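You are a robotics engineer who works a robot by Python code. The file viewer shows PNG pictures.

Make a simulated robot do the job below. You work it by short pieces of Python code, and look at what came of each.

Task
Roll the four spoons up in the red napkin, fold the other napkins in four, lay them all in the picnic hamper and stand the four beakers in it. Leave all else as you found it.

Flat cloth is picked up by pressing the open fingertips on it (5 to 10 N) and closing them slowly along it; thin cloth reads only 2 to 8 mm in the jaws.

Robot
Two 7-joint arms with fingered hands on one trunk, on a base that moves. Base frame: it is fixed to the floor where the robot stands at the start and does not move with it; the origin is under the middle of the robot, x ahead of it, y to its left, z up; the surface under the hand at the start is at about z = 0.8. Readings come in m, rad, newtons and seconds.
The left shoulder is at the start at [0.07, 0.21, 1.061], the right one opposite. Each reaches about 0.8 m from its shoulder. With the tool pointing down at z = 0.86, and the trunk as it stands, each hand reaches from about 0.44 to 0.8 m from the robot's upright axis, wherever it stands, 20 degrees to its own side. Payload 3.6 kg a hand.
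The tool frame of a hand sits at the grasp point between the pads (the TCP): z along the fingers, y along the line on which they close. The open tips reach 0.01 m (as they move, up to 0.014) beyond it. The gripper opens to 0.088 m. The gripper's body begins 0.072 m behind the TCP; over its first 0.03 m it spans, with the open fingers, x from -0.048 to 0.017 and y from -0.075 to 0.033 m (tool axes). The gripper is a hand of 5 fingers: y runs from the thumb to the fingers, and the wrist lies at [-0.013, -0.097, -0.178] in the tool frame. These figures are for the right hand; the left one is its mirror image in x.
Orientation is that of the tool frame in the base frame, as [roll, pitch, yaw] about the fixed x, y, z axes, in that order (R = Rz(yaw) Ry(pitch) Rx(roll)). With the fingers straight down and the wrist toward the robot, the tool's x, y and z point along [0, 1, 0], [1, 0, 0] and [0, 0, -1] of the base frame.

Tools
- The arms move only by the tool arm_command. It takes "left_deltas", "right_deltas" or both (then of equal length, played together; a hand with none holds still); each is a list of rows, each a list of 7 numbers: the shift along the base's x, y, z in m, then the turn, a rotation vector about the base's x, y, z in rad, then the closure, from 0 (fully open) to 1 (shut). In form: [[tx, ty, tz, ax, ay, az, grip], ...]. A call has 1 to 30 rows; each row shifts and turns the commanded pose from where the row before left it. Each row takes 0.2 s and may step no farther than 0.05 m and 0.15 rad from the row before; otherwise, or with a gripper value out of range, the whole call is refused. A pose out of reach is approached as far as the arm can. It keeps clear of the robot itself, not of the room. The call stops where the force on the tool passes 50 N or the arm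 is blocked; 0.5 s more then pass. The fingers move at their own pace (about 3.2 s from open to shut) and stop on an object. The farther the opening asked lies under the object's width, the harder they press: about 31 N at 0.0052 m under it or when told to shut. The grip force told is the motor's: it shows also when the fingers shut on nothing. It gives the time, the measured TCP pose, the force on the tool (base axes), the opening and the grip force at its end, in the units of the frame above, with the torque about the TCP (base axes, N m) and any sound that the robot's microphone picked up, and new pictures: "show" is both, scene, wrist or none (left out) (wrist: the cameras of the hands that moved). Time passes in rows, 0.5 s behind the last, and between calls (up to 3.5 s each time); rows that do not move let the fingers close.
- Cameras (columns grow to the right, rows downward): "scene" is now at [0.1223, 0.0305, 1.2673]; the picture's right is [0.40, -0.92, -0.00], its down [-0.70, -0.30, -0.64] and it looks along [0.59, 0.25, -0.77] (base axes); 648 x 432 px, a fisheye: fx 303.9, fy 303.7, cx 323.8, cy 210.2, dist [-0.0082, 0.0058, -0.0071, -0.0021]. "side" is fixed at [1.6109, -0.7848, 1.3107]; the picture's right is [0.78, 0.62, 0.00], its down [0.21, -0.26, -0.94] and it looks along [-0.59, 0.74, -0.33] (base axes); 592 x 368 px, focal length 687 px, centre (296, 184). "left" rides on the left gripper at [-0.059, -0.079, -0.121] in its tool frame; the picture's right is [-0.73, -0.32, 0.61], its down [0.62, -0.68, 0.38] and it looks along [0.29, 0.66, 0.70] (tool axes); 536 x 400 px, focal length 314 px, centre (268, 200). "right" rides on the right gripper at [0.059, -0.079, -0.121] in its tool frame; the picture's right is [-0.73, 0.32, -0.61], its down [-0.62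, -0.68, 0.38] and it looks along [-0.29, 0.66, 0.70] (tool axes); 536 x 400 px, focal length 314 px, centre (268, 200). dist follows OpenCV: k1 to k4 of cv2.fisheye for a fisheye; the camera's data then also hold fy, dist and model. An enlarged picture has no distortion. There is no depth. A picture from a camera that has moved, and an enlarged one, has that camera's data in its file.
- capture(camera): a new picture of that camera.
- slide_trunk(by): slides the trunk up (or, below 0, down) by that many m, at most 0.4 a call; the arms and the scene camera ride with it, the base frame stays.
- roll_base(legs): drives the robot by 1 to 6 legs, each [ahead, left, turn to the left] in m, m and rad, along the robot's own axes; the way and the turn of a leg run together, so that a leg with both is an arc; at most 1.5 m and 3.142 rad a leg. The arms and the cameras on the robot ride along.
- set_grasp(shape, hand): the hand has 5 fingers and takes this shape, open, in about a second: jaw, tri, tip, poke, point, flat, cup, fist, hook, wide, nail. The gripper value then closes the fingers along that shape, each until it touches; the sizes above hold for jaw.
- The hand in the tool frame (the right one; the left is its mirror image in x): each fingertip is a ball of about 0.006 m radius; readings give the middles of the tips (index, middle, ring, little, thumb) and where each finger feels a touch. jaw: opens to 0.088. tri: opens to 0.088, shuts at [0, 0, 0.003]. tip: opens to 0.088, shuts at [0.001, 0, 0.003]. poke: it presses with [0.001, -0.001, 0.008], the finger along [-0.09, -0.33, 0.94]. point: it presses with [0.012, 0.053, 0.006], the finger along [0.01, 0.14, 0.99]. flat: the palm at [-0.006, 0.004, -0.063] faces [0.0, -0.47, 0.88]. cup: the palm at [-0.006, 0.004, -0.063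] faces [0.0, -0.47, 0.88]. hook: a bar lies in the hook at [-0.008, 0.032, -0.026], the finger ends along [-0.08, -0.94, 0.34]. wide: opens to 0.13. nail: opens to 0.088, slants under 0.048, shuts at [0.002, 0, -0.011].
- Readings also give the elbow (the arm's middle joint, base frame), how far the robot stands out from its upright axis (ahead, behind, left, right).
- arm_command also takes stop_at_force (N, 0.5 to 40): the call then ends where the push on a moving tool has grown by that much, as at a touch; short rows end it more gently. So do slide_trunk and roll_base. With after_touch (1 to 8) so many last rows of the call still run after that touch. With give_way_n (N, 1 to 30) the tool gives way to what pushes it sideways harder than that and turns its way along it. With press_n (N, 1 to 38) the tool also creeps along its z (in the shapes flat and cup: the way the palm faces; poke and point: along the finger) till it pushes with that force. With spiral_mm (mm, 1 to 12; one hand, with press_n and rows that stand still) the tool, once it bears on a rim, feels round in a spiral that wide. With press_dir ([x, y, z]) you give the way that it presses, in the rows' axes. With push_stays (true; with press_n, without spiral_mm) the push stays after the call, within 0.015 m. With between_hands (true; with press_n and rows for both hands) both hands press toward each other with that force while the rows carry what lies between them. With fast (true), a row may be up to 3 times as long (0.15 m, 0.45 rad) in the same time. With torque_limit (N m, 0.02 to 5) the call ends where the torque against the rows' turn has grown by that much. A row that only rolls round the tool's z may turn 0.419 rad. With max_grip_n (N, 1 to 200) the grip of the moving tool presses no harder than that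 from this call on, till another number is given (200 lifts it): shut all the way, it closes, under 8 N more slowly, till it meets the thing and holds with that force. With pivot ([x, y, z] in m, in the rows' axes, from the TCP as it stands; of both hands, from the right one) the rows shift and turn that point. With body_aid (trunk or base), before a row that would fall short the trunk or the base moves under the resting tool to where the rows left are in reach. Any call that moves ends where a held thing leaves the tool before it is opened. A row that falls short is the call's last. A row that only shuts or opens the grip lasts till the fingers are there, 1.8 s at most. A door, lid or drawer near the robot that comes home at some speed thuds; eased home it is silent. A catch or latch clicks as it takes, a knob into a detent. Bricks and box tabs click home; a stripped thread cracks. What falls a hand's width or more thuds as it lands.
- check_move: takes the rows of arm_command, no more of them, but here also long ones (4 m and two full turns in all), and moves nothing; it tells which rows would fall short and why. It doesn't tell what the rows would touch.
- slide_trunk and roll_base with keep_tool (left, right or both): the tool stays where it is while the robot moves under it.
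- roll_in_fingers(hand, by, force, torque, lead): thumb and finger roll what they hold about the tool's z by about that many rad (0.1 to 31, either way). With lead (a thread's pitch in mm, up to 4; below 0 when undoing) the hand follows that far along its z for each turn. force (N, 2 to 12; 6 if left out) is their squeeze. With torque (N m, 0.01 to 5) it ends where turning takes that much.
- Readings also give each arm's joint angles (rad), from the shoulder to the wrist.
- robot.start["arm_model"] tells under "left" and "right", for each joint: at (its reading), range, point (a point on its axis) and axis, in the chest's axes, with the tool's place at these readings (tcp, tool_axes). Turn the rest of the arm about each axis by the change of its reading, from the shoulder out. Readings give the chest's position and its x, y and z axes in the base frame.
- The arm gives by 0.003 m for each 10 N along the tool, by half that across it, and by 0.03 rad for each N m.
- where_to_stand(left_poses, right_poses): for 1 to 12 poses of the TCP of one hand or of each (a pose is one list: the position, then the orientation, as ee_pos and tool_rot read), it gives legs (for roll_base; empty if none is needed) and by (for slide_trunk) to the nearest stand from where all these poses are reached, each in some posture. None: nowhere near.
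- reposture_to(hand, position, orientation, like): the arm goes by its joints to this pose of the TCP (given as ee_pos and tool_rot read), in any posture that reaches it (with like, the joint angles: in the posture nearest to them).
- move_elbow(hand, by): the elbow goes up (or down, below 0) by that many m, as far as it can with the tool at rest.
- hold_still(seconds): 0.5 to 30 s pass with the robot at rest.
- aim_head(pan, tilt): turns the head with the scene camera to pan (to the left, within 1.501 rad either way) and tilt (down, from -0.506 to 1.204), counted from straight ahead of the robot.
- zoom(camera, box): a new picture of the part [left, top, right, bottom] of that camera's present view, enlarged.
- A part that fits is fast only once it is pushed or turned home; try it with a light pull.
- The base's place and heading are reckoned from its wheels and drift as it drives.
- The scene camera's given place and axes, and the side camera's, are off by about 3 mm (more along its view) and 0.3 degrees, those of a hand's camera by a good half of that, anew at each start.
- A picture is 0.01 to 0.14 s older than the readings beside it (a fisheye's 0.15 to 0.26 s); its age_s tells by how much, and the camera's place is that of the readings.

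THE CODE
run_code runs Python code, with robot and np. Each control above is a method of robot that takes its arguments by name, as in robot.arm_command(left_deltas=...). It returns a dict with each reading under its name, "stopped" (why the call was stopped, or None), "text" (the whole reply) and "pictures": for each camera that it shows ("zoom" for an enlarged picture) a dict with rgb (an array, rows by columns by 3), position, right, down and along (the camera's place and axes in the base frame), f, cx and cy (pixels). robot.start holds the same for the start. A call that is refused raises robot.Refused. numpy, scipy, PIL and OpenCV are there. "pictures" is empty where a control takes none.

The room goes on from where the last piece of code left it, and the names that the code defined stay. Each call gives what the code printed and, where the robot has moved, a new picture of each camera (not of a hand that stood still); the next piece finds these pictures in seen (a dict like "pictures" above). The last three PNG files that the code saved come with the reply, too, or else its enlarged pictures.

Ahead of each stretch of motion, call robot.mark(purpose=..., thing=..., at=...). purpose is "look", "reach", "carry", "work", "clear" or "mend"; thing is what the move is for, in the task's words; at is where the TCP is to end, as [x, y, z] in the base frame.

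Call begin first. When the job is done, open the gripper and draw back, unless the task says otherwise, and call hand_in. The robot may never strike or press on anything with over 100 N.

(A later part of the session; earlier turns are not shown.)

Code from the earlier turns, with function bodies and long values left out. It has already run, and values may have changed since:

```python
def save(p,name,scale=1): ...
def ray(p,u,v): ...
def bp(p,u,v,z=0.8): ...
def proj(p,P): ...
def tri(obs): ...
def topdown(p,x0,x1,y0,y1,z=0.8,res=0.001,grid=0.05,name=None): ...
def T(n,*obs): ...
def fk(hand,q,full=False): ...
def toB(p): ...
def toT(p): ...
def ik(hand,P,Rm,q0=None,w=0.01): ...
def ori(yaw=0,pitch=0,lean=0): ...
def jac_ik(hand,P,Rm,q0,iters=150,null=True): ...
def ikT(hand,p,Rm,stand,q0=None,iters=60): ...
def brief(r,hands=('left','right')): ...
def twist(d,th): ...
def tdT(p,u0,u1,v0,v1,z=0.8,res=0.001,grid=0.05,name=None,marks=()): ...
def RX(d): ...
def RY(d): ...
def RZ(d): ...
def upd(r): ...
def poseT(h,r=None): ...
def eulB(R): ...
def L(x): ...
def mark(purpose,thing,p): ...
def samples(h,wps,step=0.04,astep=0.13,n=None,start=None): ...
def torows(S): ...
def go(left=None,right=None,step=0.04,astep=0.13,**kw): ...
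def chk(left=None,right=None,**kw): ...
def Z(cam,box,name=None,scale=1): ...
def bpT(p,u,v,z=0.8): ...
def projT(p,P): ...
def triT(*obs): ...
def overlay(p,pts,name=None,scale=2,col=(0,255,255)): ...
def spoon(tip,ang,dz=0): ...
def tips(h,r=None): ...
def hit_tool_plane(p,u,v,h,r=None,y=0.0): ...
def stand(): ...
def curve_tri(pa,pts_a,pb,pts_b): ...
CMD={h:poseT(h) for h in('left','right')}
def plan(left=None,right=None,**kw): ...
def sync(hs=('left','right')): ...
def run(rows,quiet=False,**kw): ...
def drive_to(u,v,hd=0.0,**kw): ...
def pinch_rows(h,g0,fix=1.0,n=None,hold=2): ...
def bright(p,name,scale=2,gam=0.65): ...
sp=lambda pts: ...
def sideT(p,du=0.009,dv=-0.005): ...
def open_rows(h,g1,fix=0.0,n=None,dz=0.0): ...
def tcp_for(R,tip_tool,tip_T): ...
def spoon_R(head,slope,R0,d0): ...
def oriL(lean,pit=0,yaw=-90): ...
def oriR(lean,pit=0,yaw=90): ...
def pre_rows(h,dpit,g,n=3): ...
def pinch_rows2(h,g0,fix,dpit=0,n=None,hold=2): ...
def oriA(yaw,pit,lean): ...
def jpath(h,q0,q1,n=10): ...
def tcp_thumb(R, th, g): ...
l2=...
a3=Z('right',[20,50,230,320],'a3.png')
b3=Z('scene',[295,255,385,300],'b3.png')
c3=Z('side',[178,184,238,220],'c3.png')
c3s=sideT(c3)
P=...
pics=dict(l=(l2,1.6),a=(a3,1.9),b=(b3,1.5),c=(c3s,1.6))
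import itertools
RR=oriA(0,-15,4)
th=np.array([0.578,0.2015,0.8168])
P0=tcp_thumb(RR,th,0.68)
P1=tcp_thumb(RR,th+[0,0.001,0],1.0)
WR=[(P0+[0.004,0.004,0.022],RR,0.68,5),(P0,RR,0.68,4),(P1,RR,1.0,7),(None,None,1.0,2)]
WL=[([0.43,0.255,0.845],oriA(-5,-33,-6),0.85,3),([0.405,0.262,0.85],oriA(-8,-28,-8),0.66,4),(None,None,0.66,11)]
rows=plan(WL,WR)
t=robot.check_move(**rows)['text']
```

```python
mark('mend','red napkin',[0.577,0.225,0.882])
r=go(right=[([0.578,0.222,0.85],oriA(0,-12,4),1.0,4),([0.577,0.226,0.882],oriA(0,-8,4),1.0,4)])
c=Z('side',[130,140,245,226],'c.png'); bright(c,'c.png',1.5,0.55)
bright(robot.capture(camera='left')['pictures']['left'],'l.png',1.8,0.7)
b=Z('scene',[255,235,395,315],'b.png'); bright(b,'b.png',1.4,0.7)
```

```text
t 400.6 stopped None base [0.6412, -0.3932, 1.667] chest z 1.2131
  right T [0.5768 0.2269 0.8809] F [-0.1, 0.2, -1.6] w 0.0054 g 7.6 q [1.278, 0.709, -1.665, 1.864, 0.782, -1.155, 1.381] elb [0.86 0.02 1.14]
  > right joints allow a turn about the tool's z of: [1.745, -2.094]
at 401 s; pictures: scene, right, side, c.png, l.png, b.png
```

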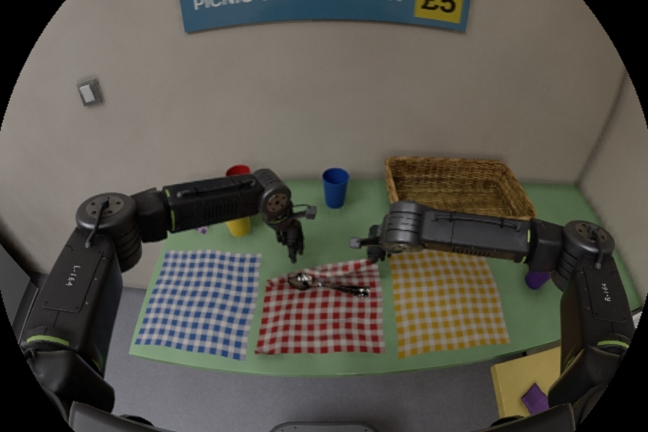

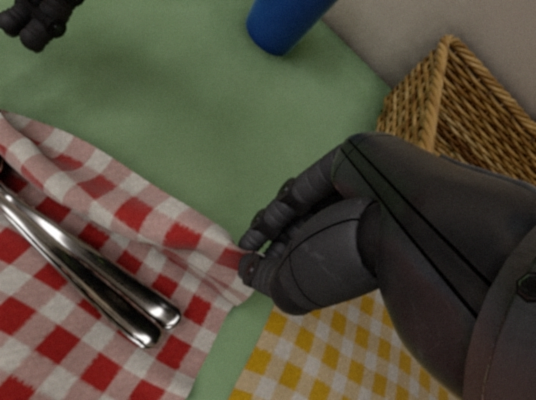

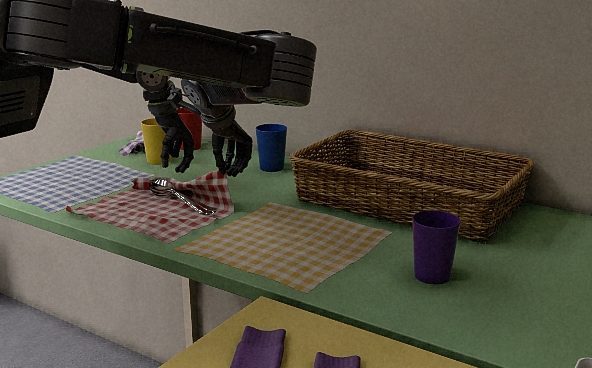

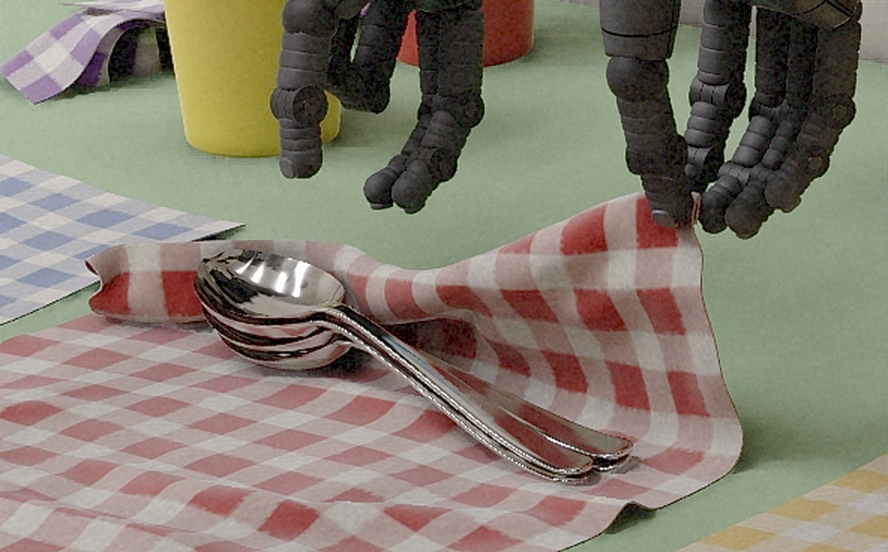

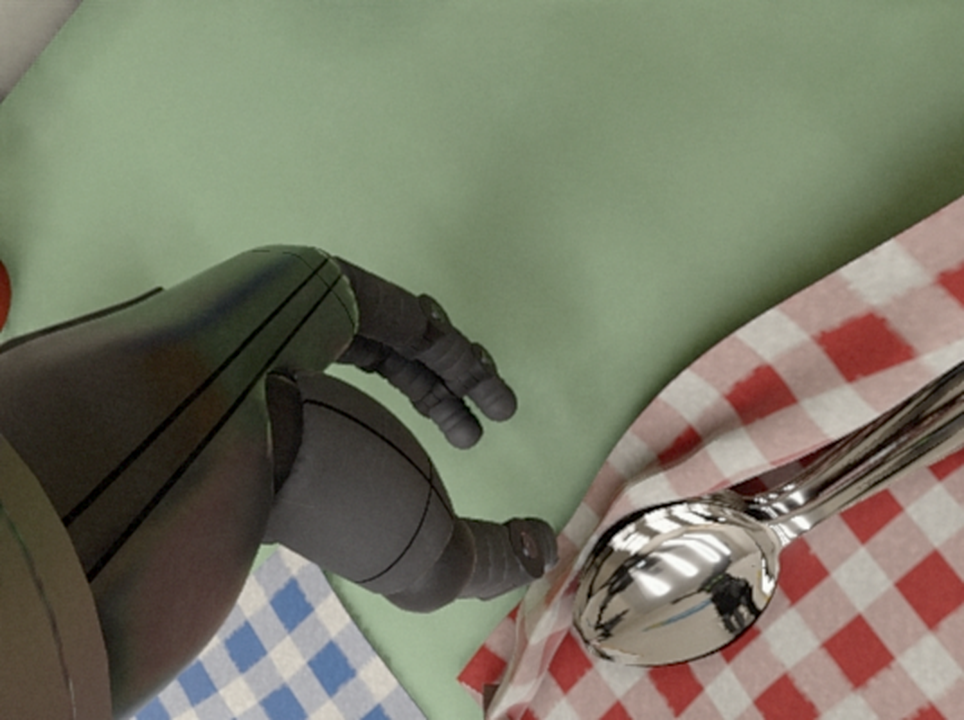

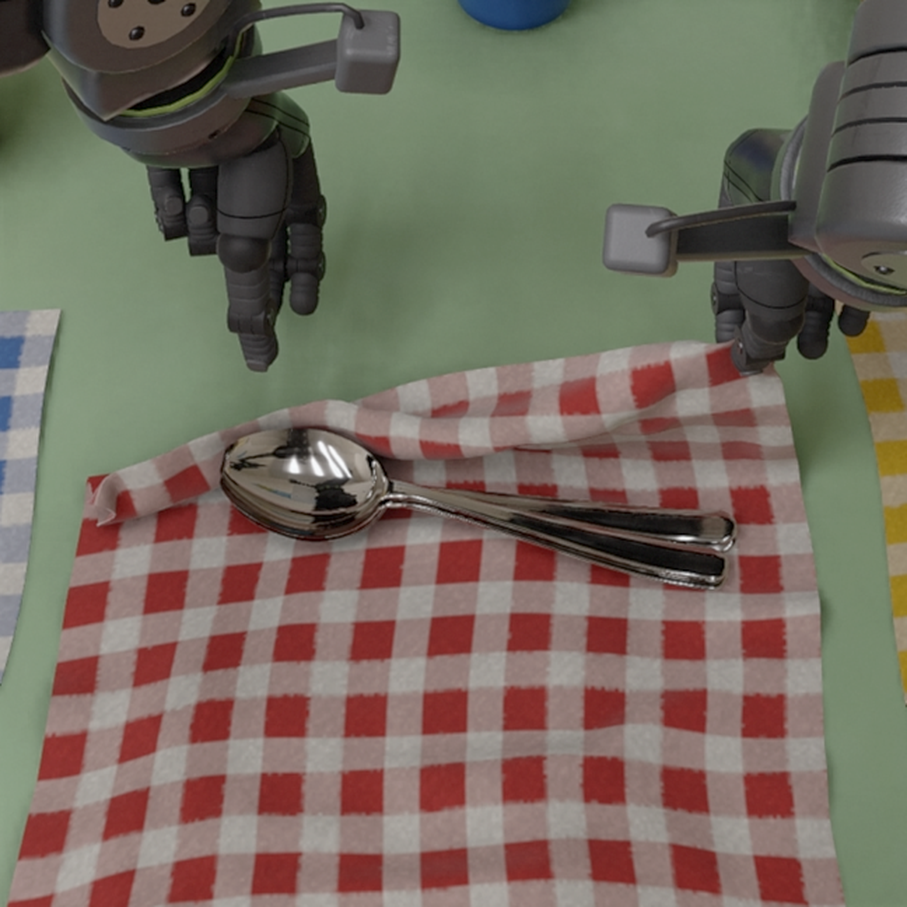

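```python
l2=Z('left',[310,100,536,330],'l2.png'); bright(l2,'l2.png',1.9,0.7)
a2=Z('right',[0,90,260,290],'a2.png'); bright(a2,'a2.png',1.9,0.7)
b2=Z('scene',[285,255,365,295],'b2.png'); bright(b2,'b2.png',1.5,0.7)
```

```text
at 401 s; pictures: l2.png, a2.png, b2.png
```

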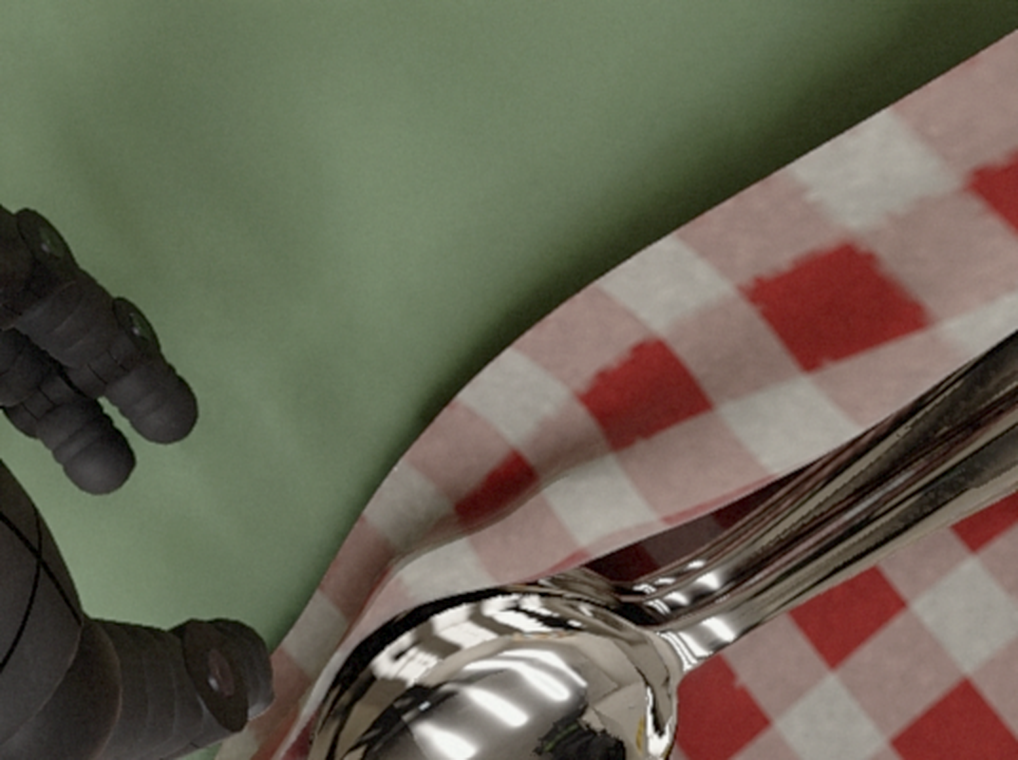

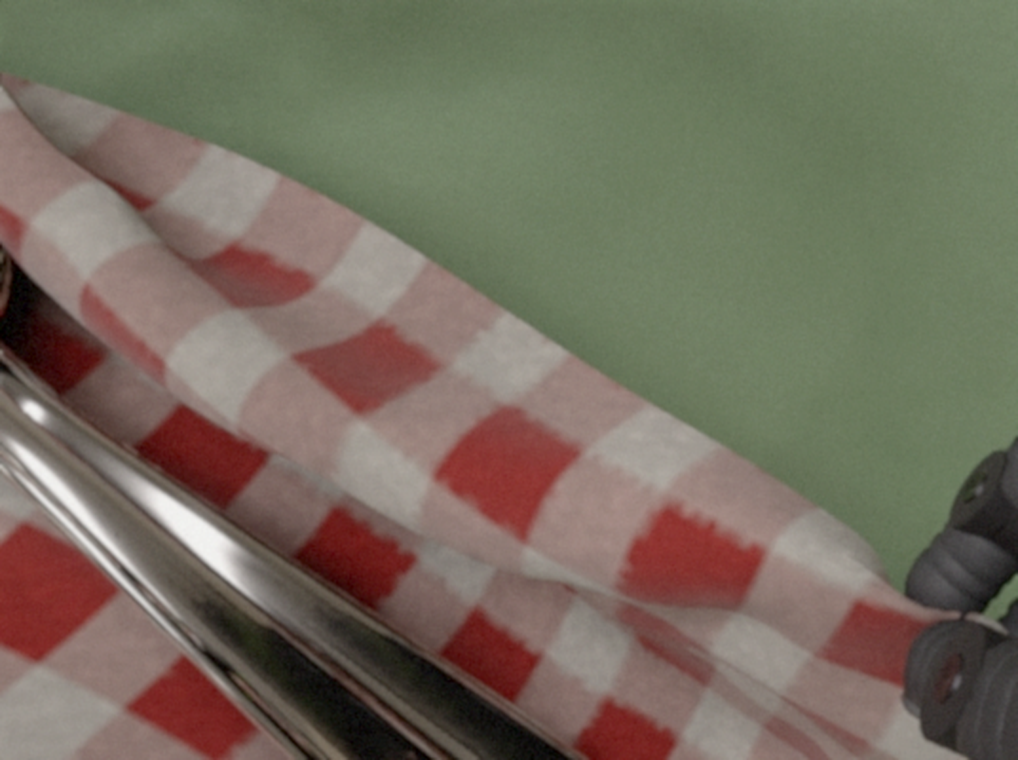

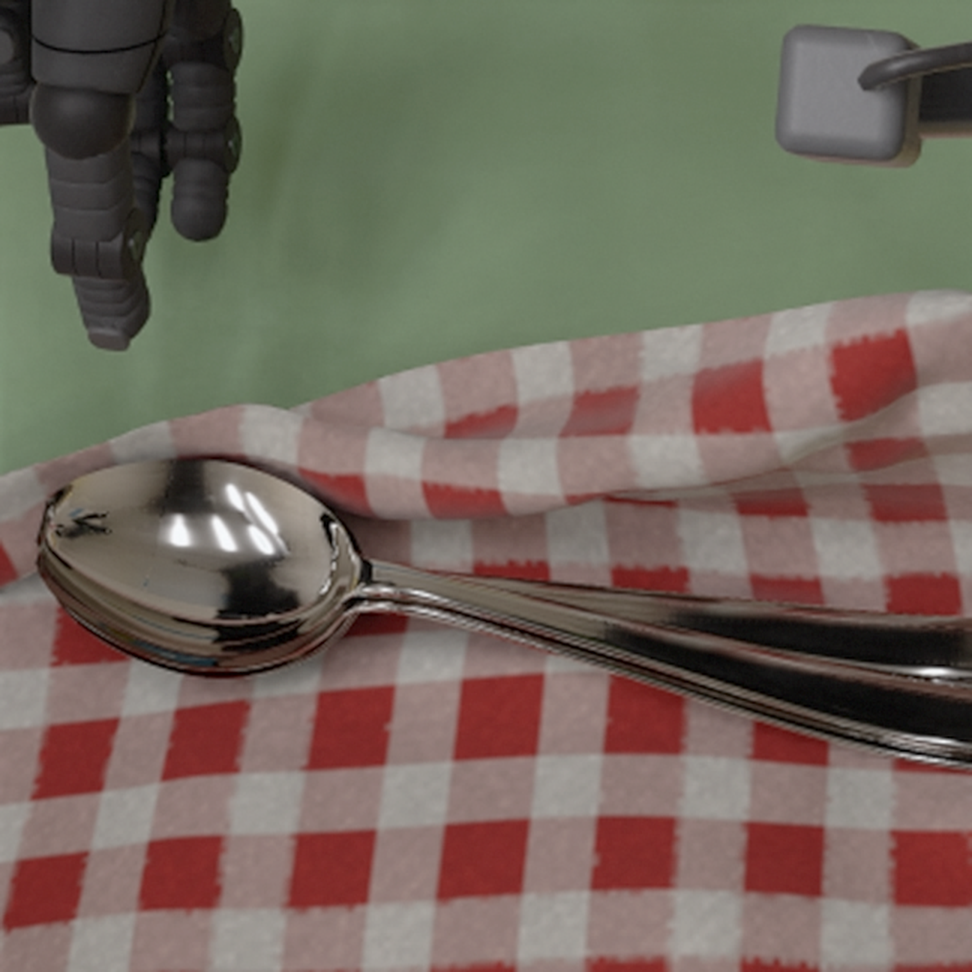

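```python
Lq=[(400,462),(453,400),(511,347),(594,284),(675,233),(790,163),(890,106)]
Aq=[(118,112),(207,144),(280,173),(365,219),(428,258),(505,313),(568,352)]
Bq=[None,(378,379),(436,363),(511,350),(570,342),(645,333),(701,324)]
for i in range(7):
    ol=(l2,Lq[i][0]/1.9,Lq[i][1]/1.9); oa=(a2,Aq[i][0]/1.9,Aq[i][1]/1.9)
    print(i,triT(ol,oa), triT(ol,(b2,Bq[i][0]/1.5,Bq[i][1]/1.5)) if Bq[i] else '')
```

```text
0 (array([0.4355, 0.2479, 0.8128]), array([0.0001, 0.0001])) 
1 (array([0.4492, 0.2499, 0.8181]), array([0.0002, 0.0002])) (array([0.4497, 0.2501, 0.8157]), array([0.0004, 0.0004]))
2 (array([0.4614, 0.2501, 0.8246]), array([0.0003, 0.0003])) (array([0.4618, 0.2503, 0.8211]), array([0.0001, 0.0001]))
3 (array([0.4761, 0.2491, 0.8309]), array([0.0002, 0.0002])) (array([0.4768, 0.2493, 0.8273]), array([0.0002, 0.0002]))
4 (array([0.4878, 0.2471, 0.8372]), array([0.0003, 0.0003])) (array([0.4886, 0.2471, 0.8335]), array([0.0004, 0.0004]))
5 (array([0.5023, 0.2441, 0.8443]), array([0.0006, 0.0006])) (array([0.5032, 0.2441, 0.8413]), array([0.0007, 0.0007]))
6 (array([0.5129, 0.2417, 0.8507]), array([0.0004, 0.0004])) (array([0.5137, 0.2416, 0.8483]), array([0.0007, 0.0007]))
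at 401 s; pictures: none, as the robot has not moved
```

```python
RL=oriA(0,-37,-8)
th=np.array([0.460,0.2295,0.8308])
P0=tcp_thumb(RL,th,0.72); P1=tcp_thumb(RL,th+[0,0.0,0.0],1.0)
print(P0,P1,'fingers',P0+RL@[0,0.0187,0.003])
WL=[(P0+[-0.012,0.01,0.02],RL,0.72,5),(P0+[0,0.006,0.001],RL,0.72,3),(P0,RL,0.72,2),(P1,RL,1.0,6),(None,None,1.0,2)]
rows=plan(WL,None); t=robot.check_move(**rows)['text']; print(t.split('\n')[0])
if t.startswith('every'):
    mark('mend','red napkin',P1)
    r=run(rows,max_grip_n=8)
    c=Z('side',[130,140,245,226],'c.png'); bright(c,'c.png',1.5,0.55)
    l2=Z('left',[200,150,420,340],'l2.png'); bright(l2,'l2.png',1.6,0.6)
```

```text
[0.4596 0.2462 0.8219] [0.4596 0.2365 0.8293] fingers [0.46   0.2594 0.8083]
every row is in reach
t 405.3 stopped None base [0.6412, -0.3932, 1.667] chest z 1.2127
  left T [0.4595 0.2365 0.8294] F [0.2, -1.0, -0.8] w 0.0014 g 8.4 q [1.325, 0.225, -1.794, 1.126, 1.527, -1.122, 1.007] elb [0.22 0.08 1.13]
  > left joints allow a turn about the tool's z of: [1.222, -0.698]
at 405 s; pictures: scene, left, side, c.png, l2.png
```

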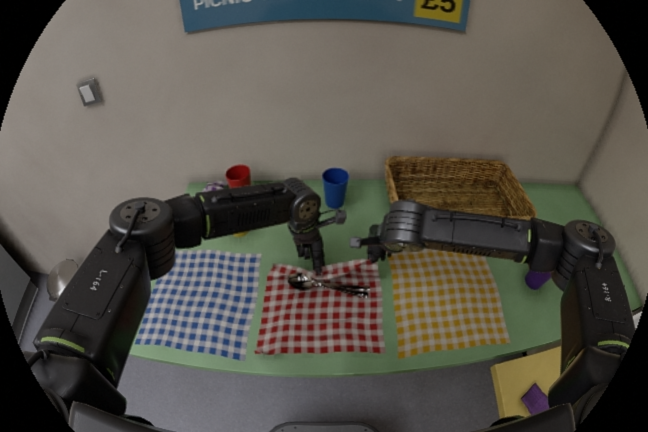

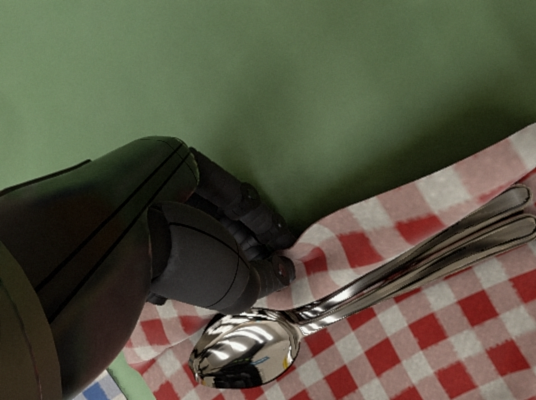

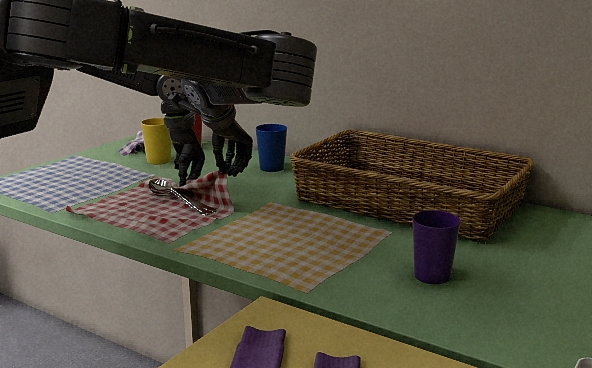

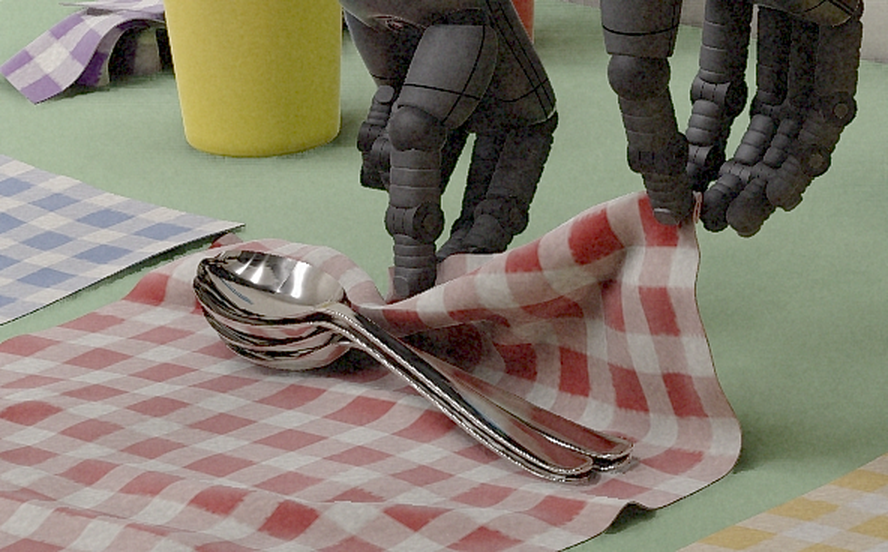

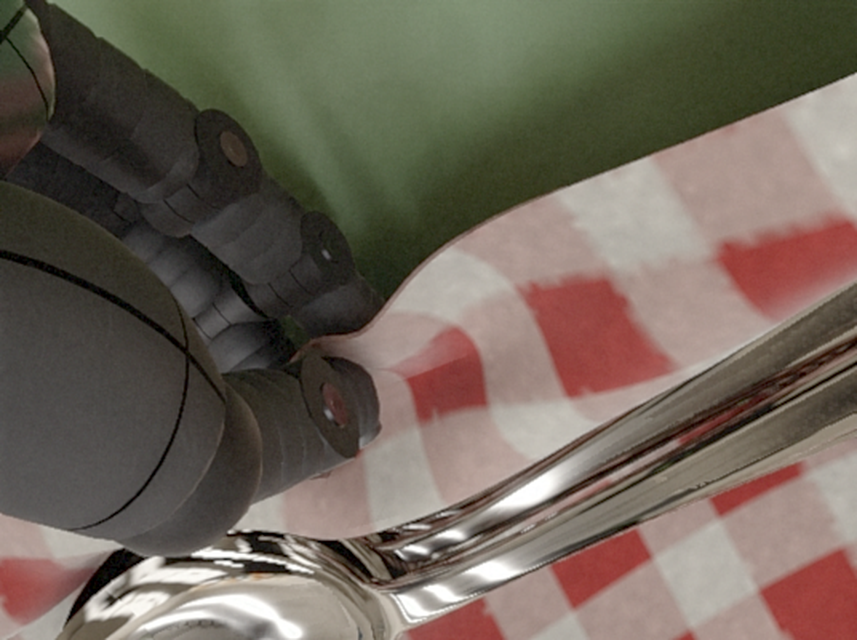

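```python
mark('work','red napkin',[0.44,0.232,0.892])
r=go(left=[([0.452,0.245,0.862],oriA(-2,-25,-9),1.0,4),([0.442,0.234,0.891],oriA(-4,-8,-10),1.0,4)],right=[([0.574,0.218,0.888],oriA(2,-3,6),1.0,8)])
c=Z('side',[120,120,245,226],'c.png'); bright(c,'c.png',1.5,0.55)
b=Z('scene',[255,235,395,315],'b.png'); bright(b,'b.png',1.4,0.7)
```

```text
t 407.5 stopped None base [0.6412, -0.3932, 1.667] chest z 1.213
  left T [0.4419 0.2341 0.8923] F [0.7, -0.5, 0.2] w 0.0011 g 7.8 q [1.475, 0.497, -1.88, 1.766, 0.887, -0.986, 1.548] elb [0.14 0.06 1.18]
  right T [0.5734 0.2192 0.8875] F [0.1, 0.4, -1.6] w 0.0054 g 8.3 q [1.251, 0.756, -1.66, 1.96, 0.653, -1.129, 1.44] elb [0.87 0.01 1.13]
  > left joints allow a turn about the tool's z of: [0.698, -1.745]
  > right joints allow a turn about the tool's z of: [1.047, -0.698]
at 408 s; pictures: scene, right, left, side, c.png, b.png
```

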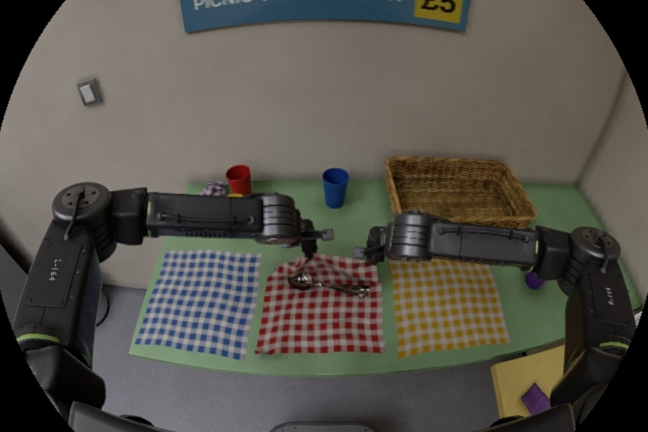

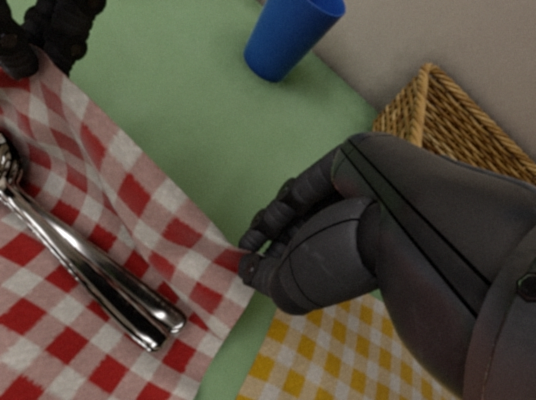

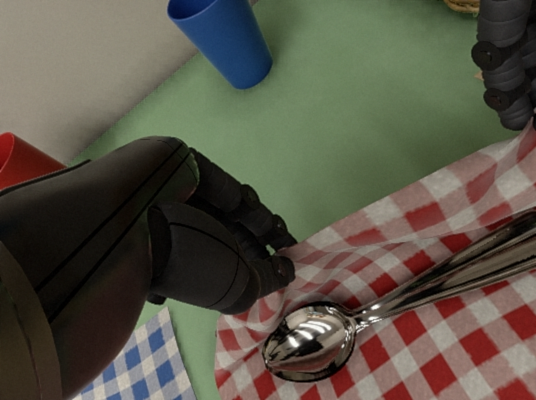

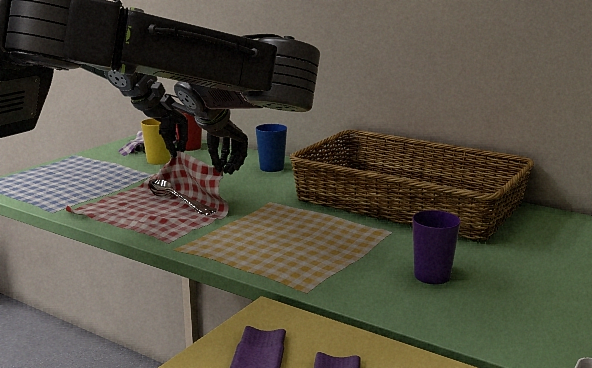

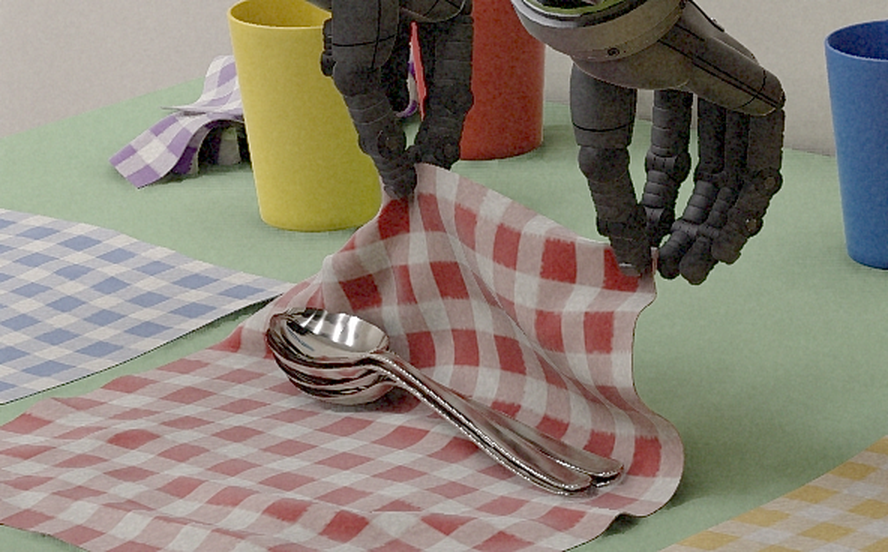

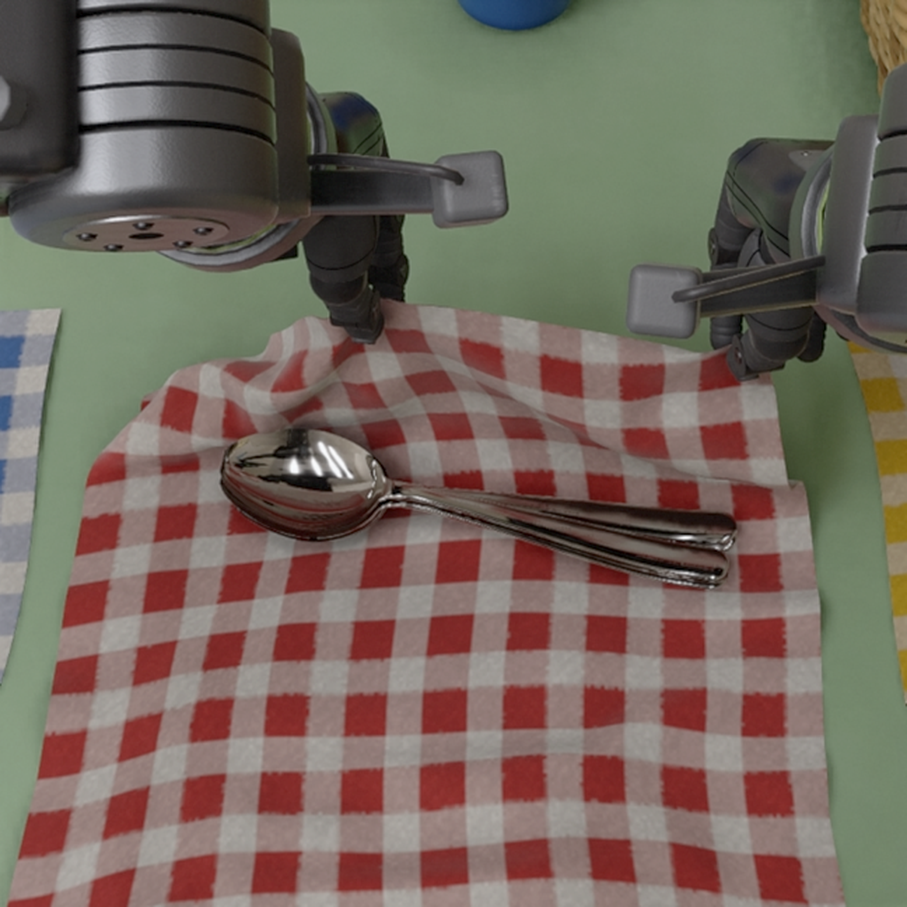

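```python
WL=[([0.441,0.208,0.887],oriA(-6,6,-10),1.0,3),([0.438,0.185,0.865],oriA(-9,22,-10),1.0,4),([0.435,0.171,0.832],oriA(-10,36,-10),1.0,4)]
WR=[([0.571,0.196,0.878],oriA(3,8,6),1.0,3),([0.568,0.174,0.852],oriA(3,22,7),1.0,4),([0.565,0.160,0.822],oriA(2,34,8),1.0,4)]
rows=plan(WL,WR); t=robot.check_move(**rows)['text']; print(t.split('\n')[0])
if t.startswith('every'):
    mark('work','red napkin',WL[-1][0])
    r=run(rows)
    bright(robot.capture(camera='left')['pictures']['left'],'l.png',1.8,0.7); bright(robot.capture(camera='right')['pictures']['right'],'a.png',1.8,0.7)
    b=Z('scene',[255,235,395,345],'b.png'); bright(b,'b.png',1.4,0.7)
```

```text
every row is in reach
t 410.4 stopped None base [0.6412, -0.3932, 1.667] chest z 1.2125
  left T [0.4347 0.1701 0.8325] F [2.2, 1.7, 1.9] w 0.0 g 7.7 q [0.99, 0.611, -2.005, 1.963, -0.646, -1.243, 2.086] elb [ 0.1  -0.    1.06]
  right T [0.565  0.1609 0.8212] F [-1.2, -1.0, -0.7] w 0.0046 g 8.2 q [0.789, 0.766, -1.812, 2.021, -0.675, -1.264, 1.988] elb [ 0.87 -0.05  1.04]
  > left joints allow a turn about the tool's z of: [4.887, -1.396]
  > right joints allow a turn about the tool's z of: [1.396, -4.712]
at 410 s; pictures: scene, right, left, side, l.png, a.png, b.png
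```

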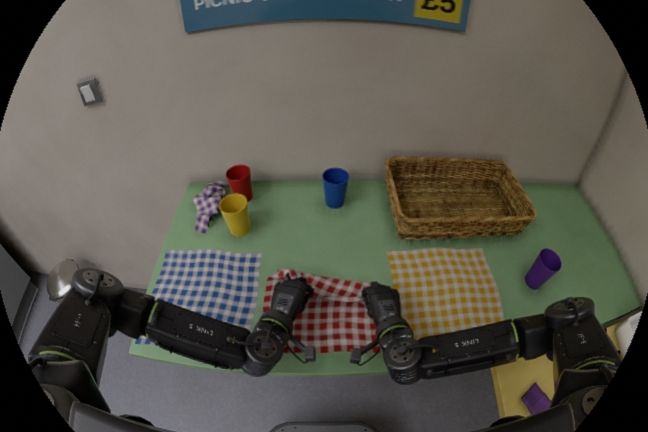

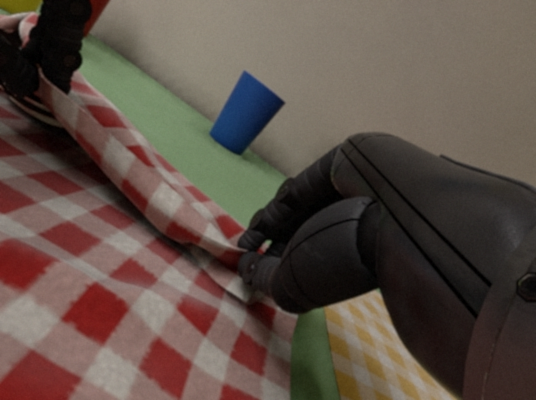

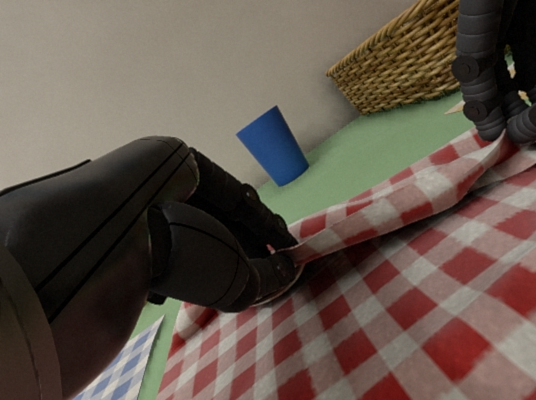

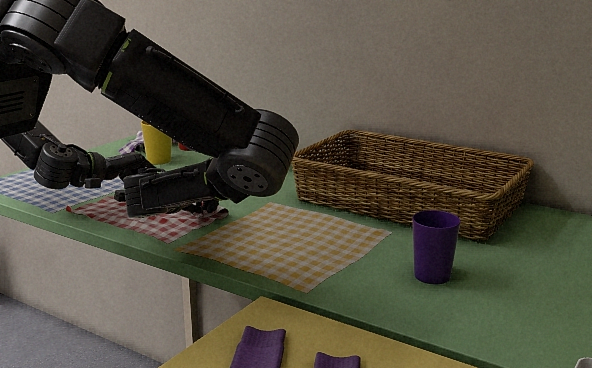

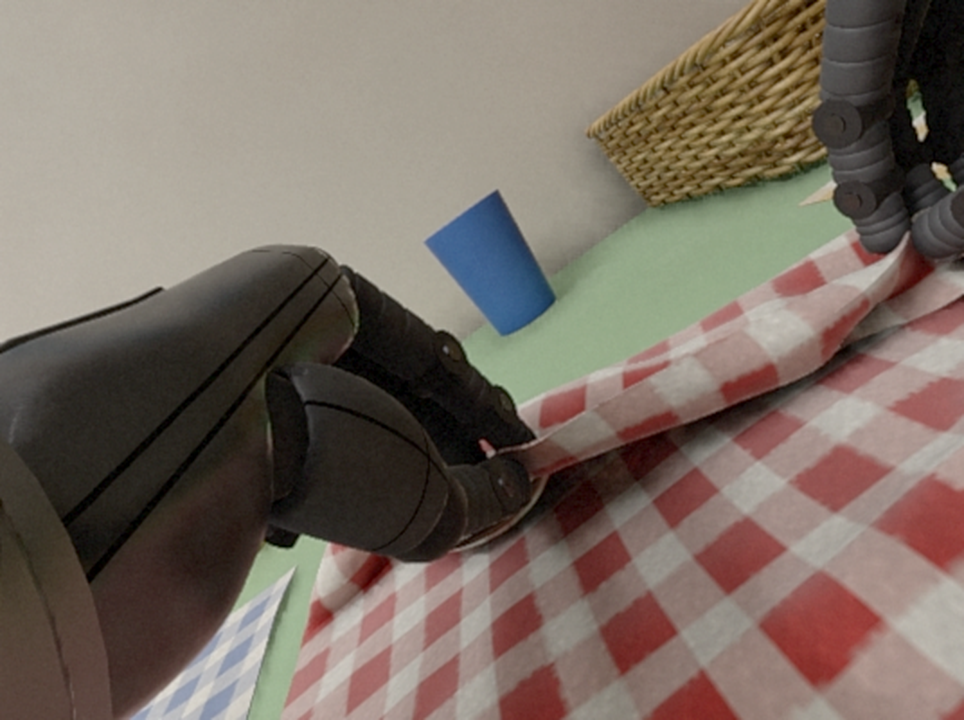

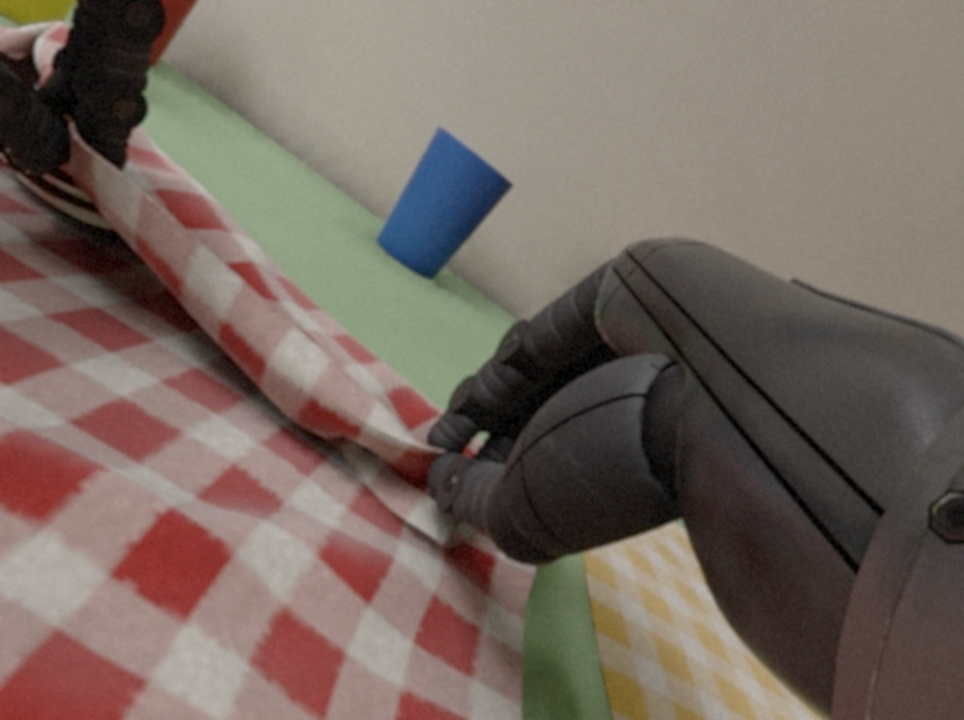

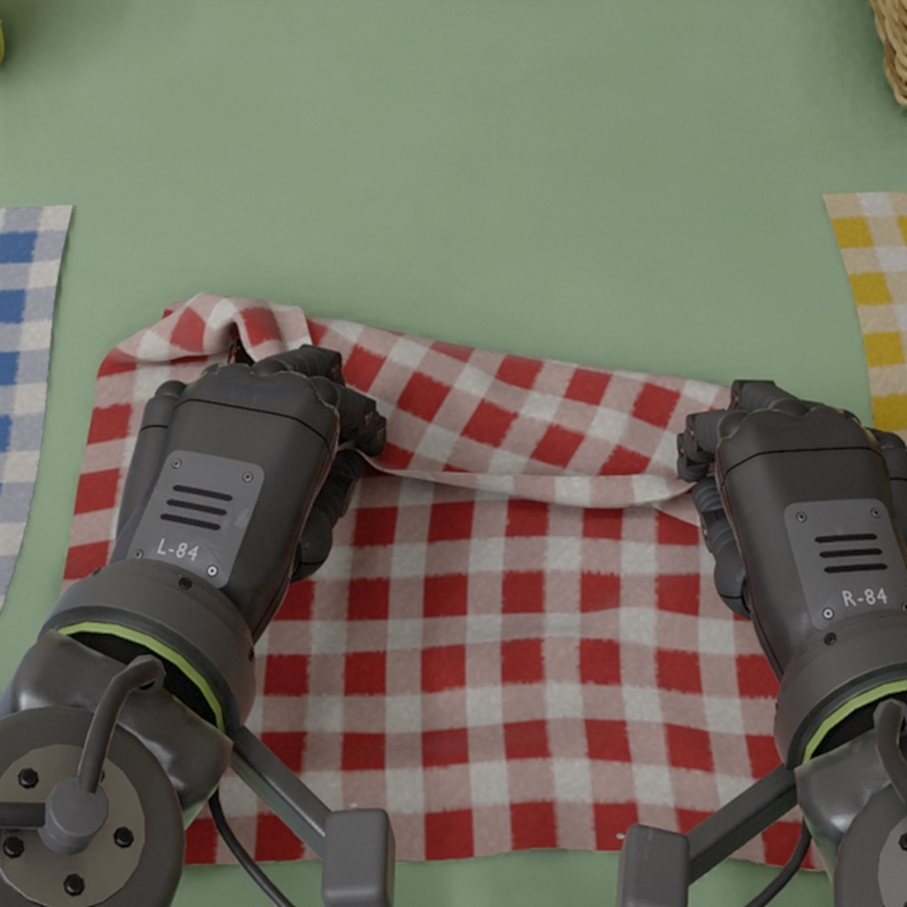

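```python
pl,Rl=CMD['left']; pr,Rr=CMD['right']; yl=Rl[:,1]; yr=Rr[:,1]
mark('clear','red napkin',pl+[-0.04,-0.01,0.05])
r=go(left=[(pl+0.007*yl+[0,0,-0.002],None,0.8,4),(pl+0.008*yl+[0,-0.018,0.004],None,0.68,3),(pl+[-0.01,-0.028,0.035],oriA(-12,24,-8),0.62,3),([0.375,0.17,0.885],oriA(-12,-4,-4),0.62,5)],
     right=[(pr+0.007*yr+[0,0,-0.002],None,0.8,4),(pr+0.008*yr+[0,-0.018,0.004],None,0.68,3),(pr+[0.004,-0.028,0.035],oriA(6,22,6),0.62,3),([0.582,0.08,0.865],oriA(12,4,0),0.62,5)])
c=Z('side',[60,140,245,250],'c.png'); bright(c,'c.png',1.6,0.6)
b=Z('scene',[245,235,395,365],'b.png'); bright(b,'b.png',1.4,0.7)
bright(robot.capture(camera='left')['pictures']['left'],'l.png',1.8,0.7)
```

```text
t 414.8 stopped None base [0.6412, -0.3932, 1.667] chest z 1.2126
  left T [0.3741 0.1693 0.8858] F [0.6, -0.2, 0.6] w 0.0335 g 0.1 q [1.363, 0.78, -1.836, 2.108, 0.637, -1.079, 1.431] elb [0.06 0.01 1.16]
  right T [0.5818 0.0811 0.8649] F [0.0, 0.2, -1.4] w 0.0324 g 0.0 q [0.93, 0.918, -1.681, 2.414, 0.127, -1.344, 1.471] elb [ 0.91 -0.05  1.08]
  > left joints allow a turn about the tool's z of: [0.698, -2.269]
  > right joints allow a turn about the tool's z of: [0.0, -1.222]
at 415 s; pictures: scene, right, left, side, c.png, b.png, l.png
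```

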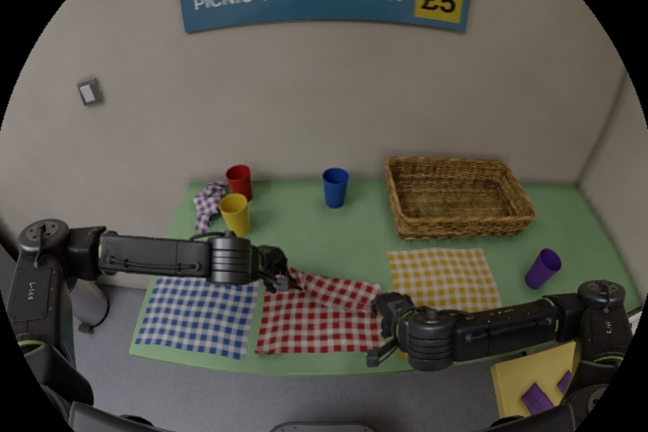

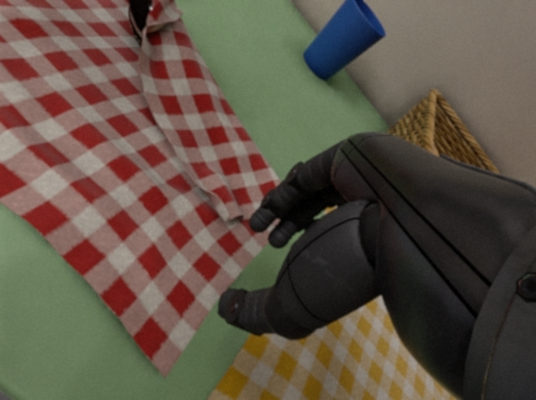

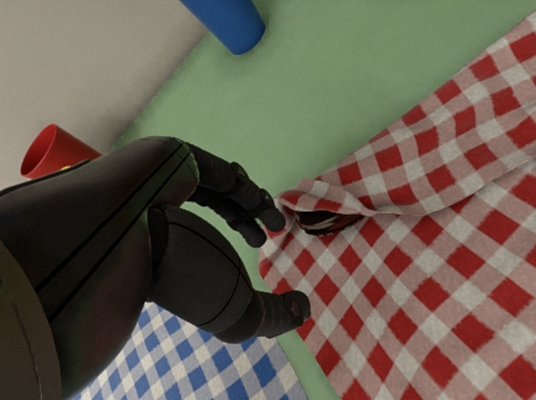

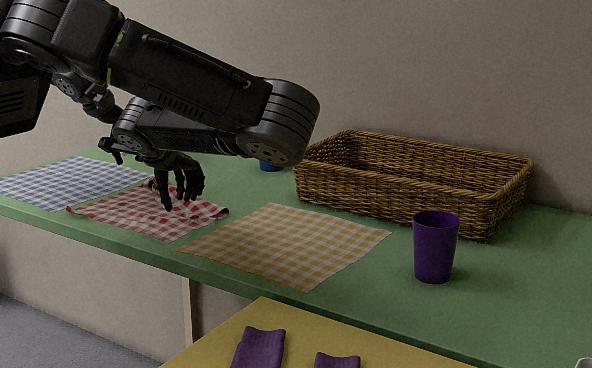

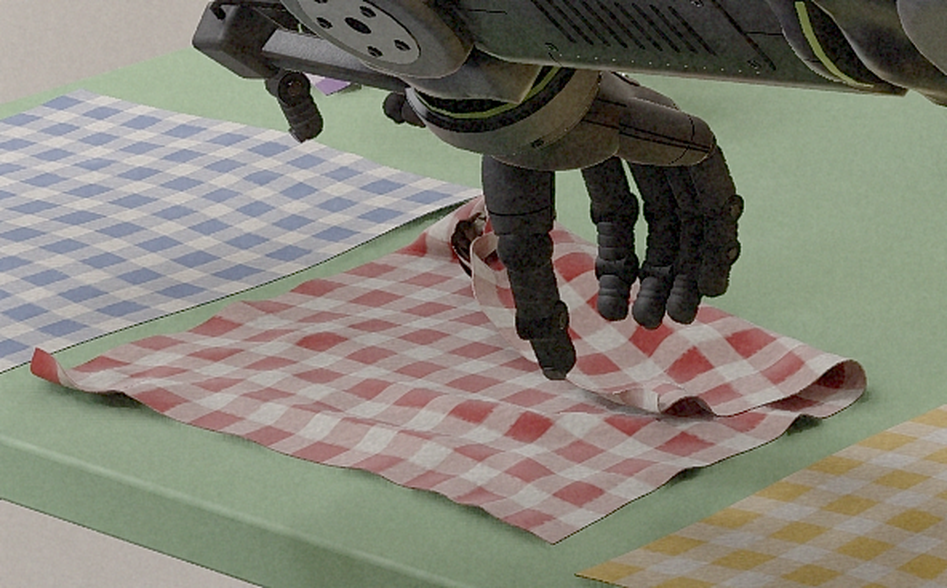

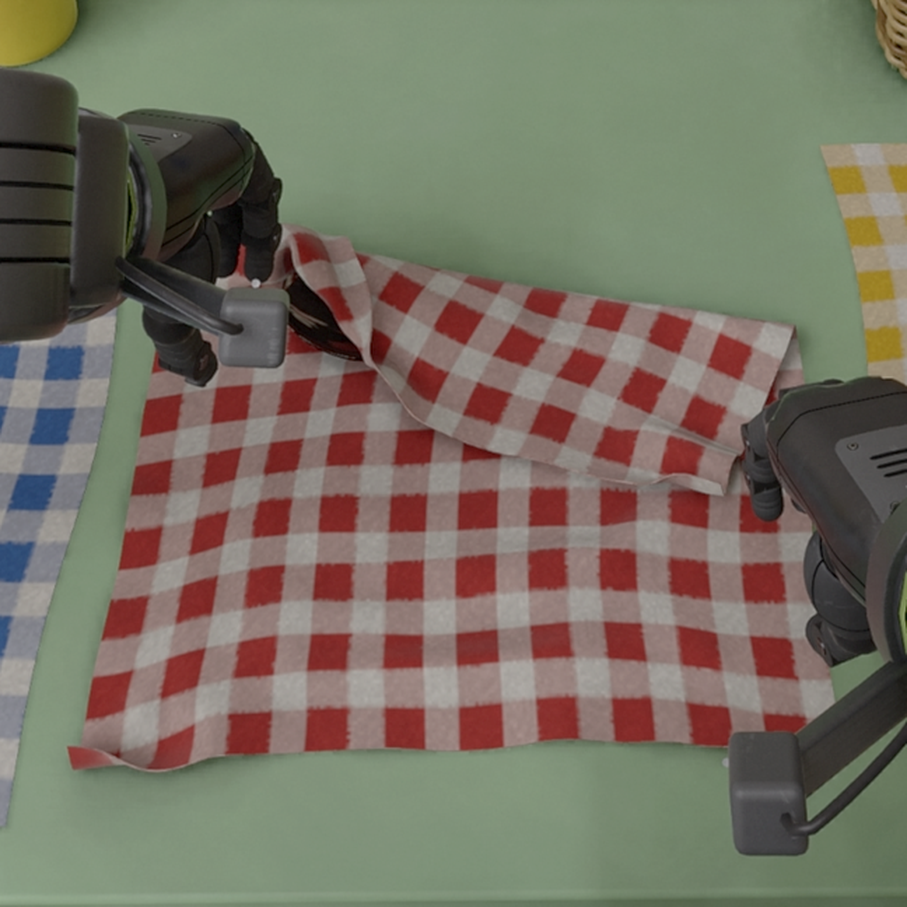

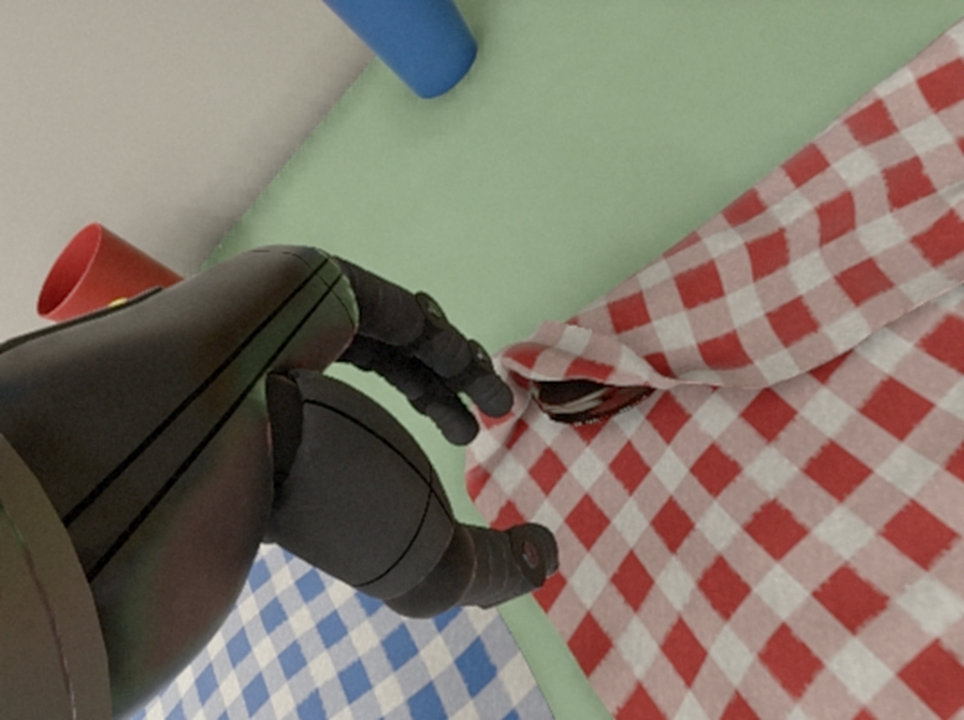

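```python
t1=tdT(b,0.29,0.64,0.0,0.29,z=0.803,res=0.0004,name='td.png')
a=robot.capture(camera='right')['pictures']['right']
t2=tdT(a,0.44,0.64,0.0,0.16,z=0.802,res=0.0004,name='td2.png')
b2=Z('scene',[248,335,298,365],'b2.png'); c2=Z('side',[60,198,100,222],'c2.png'); bright(c2,'c2.png',1.2,0.6)
```

```text
at 415 s; pictures: td2.png, b2.png, c2.png
```

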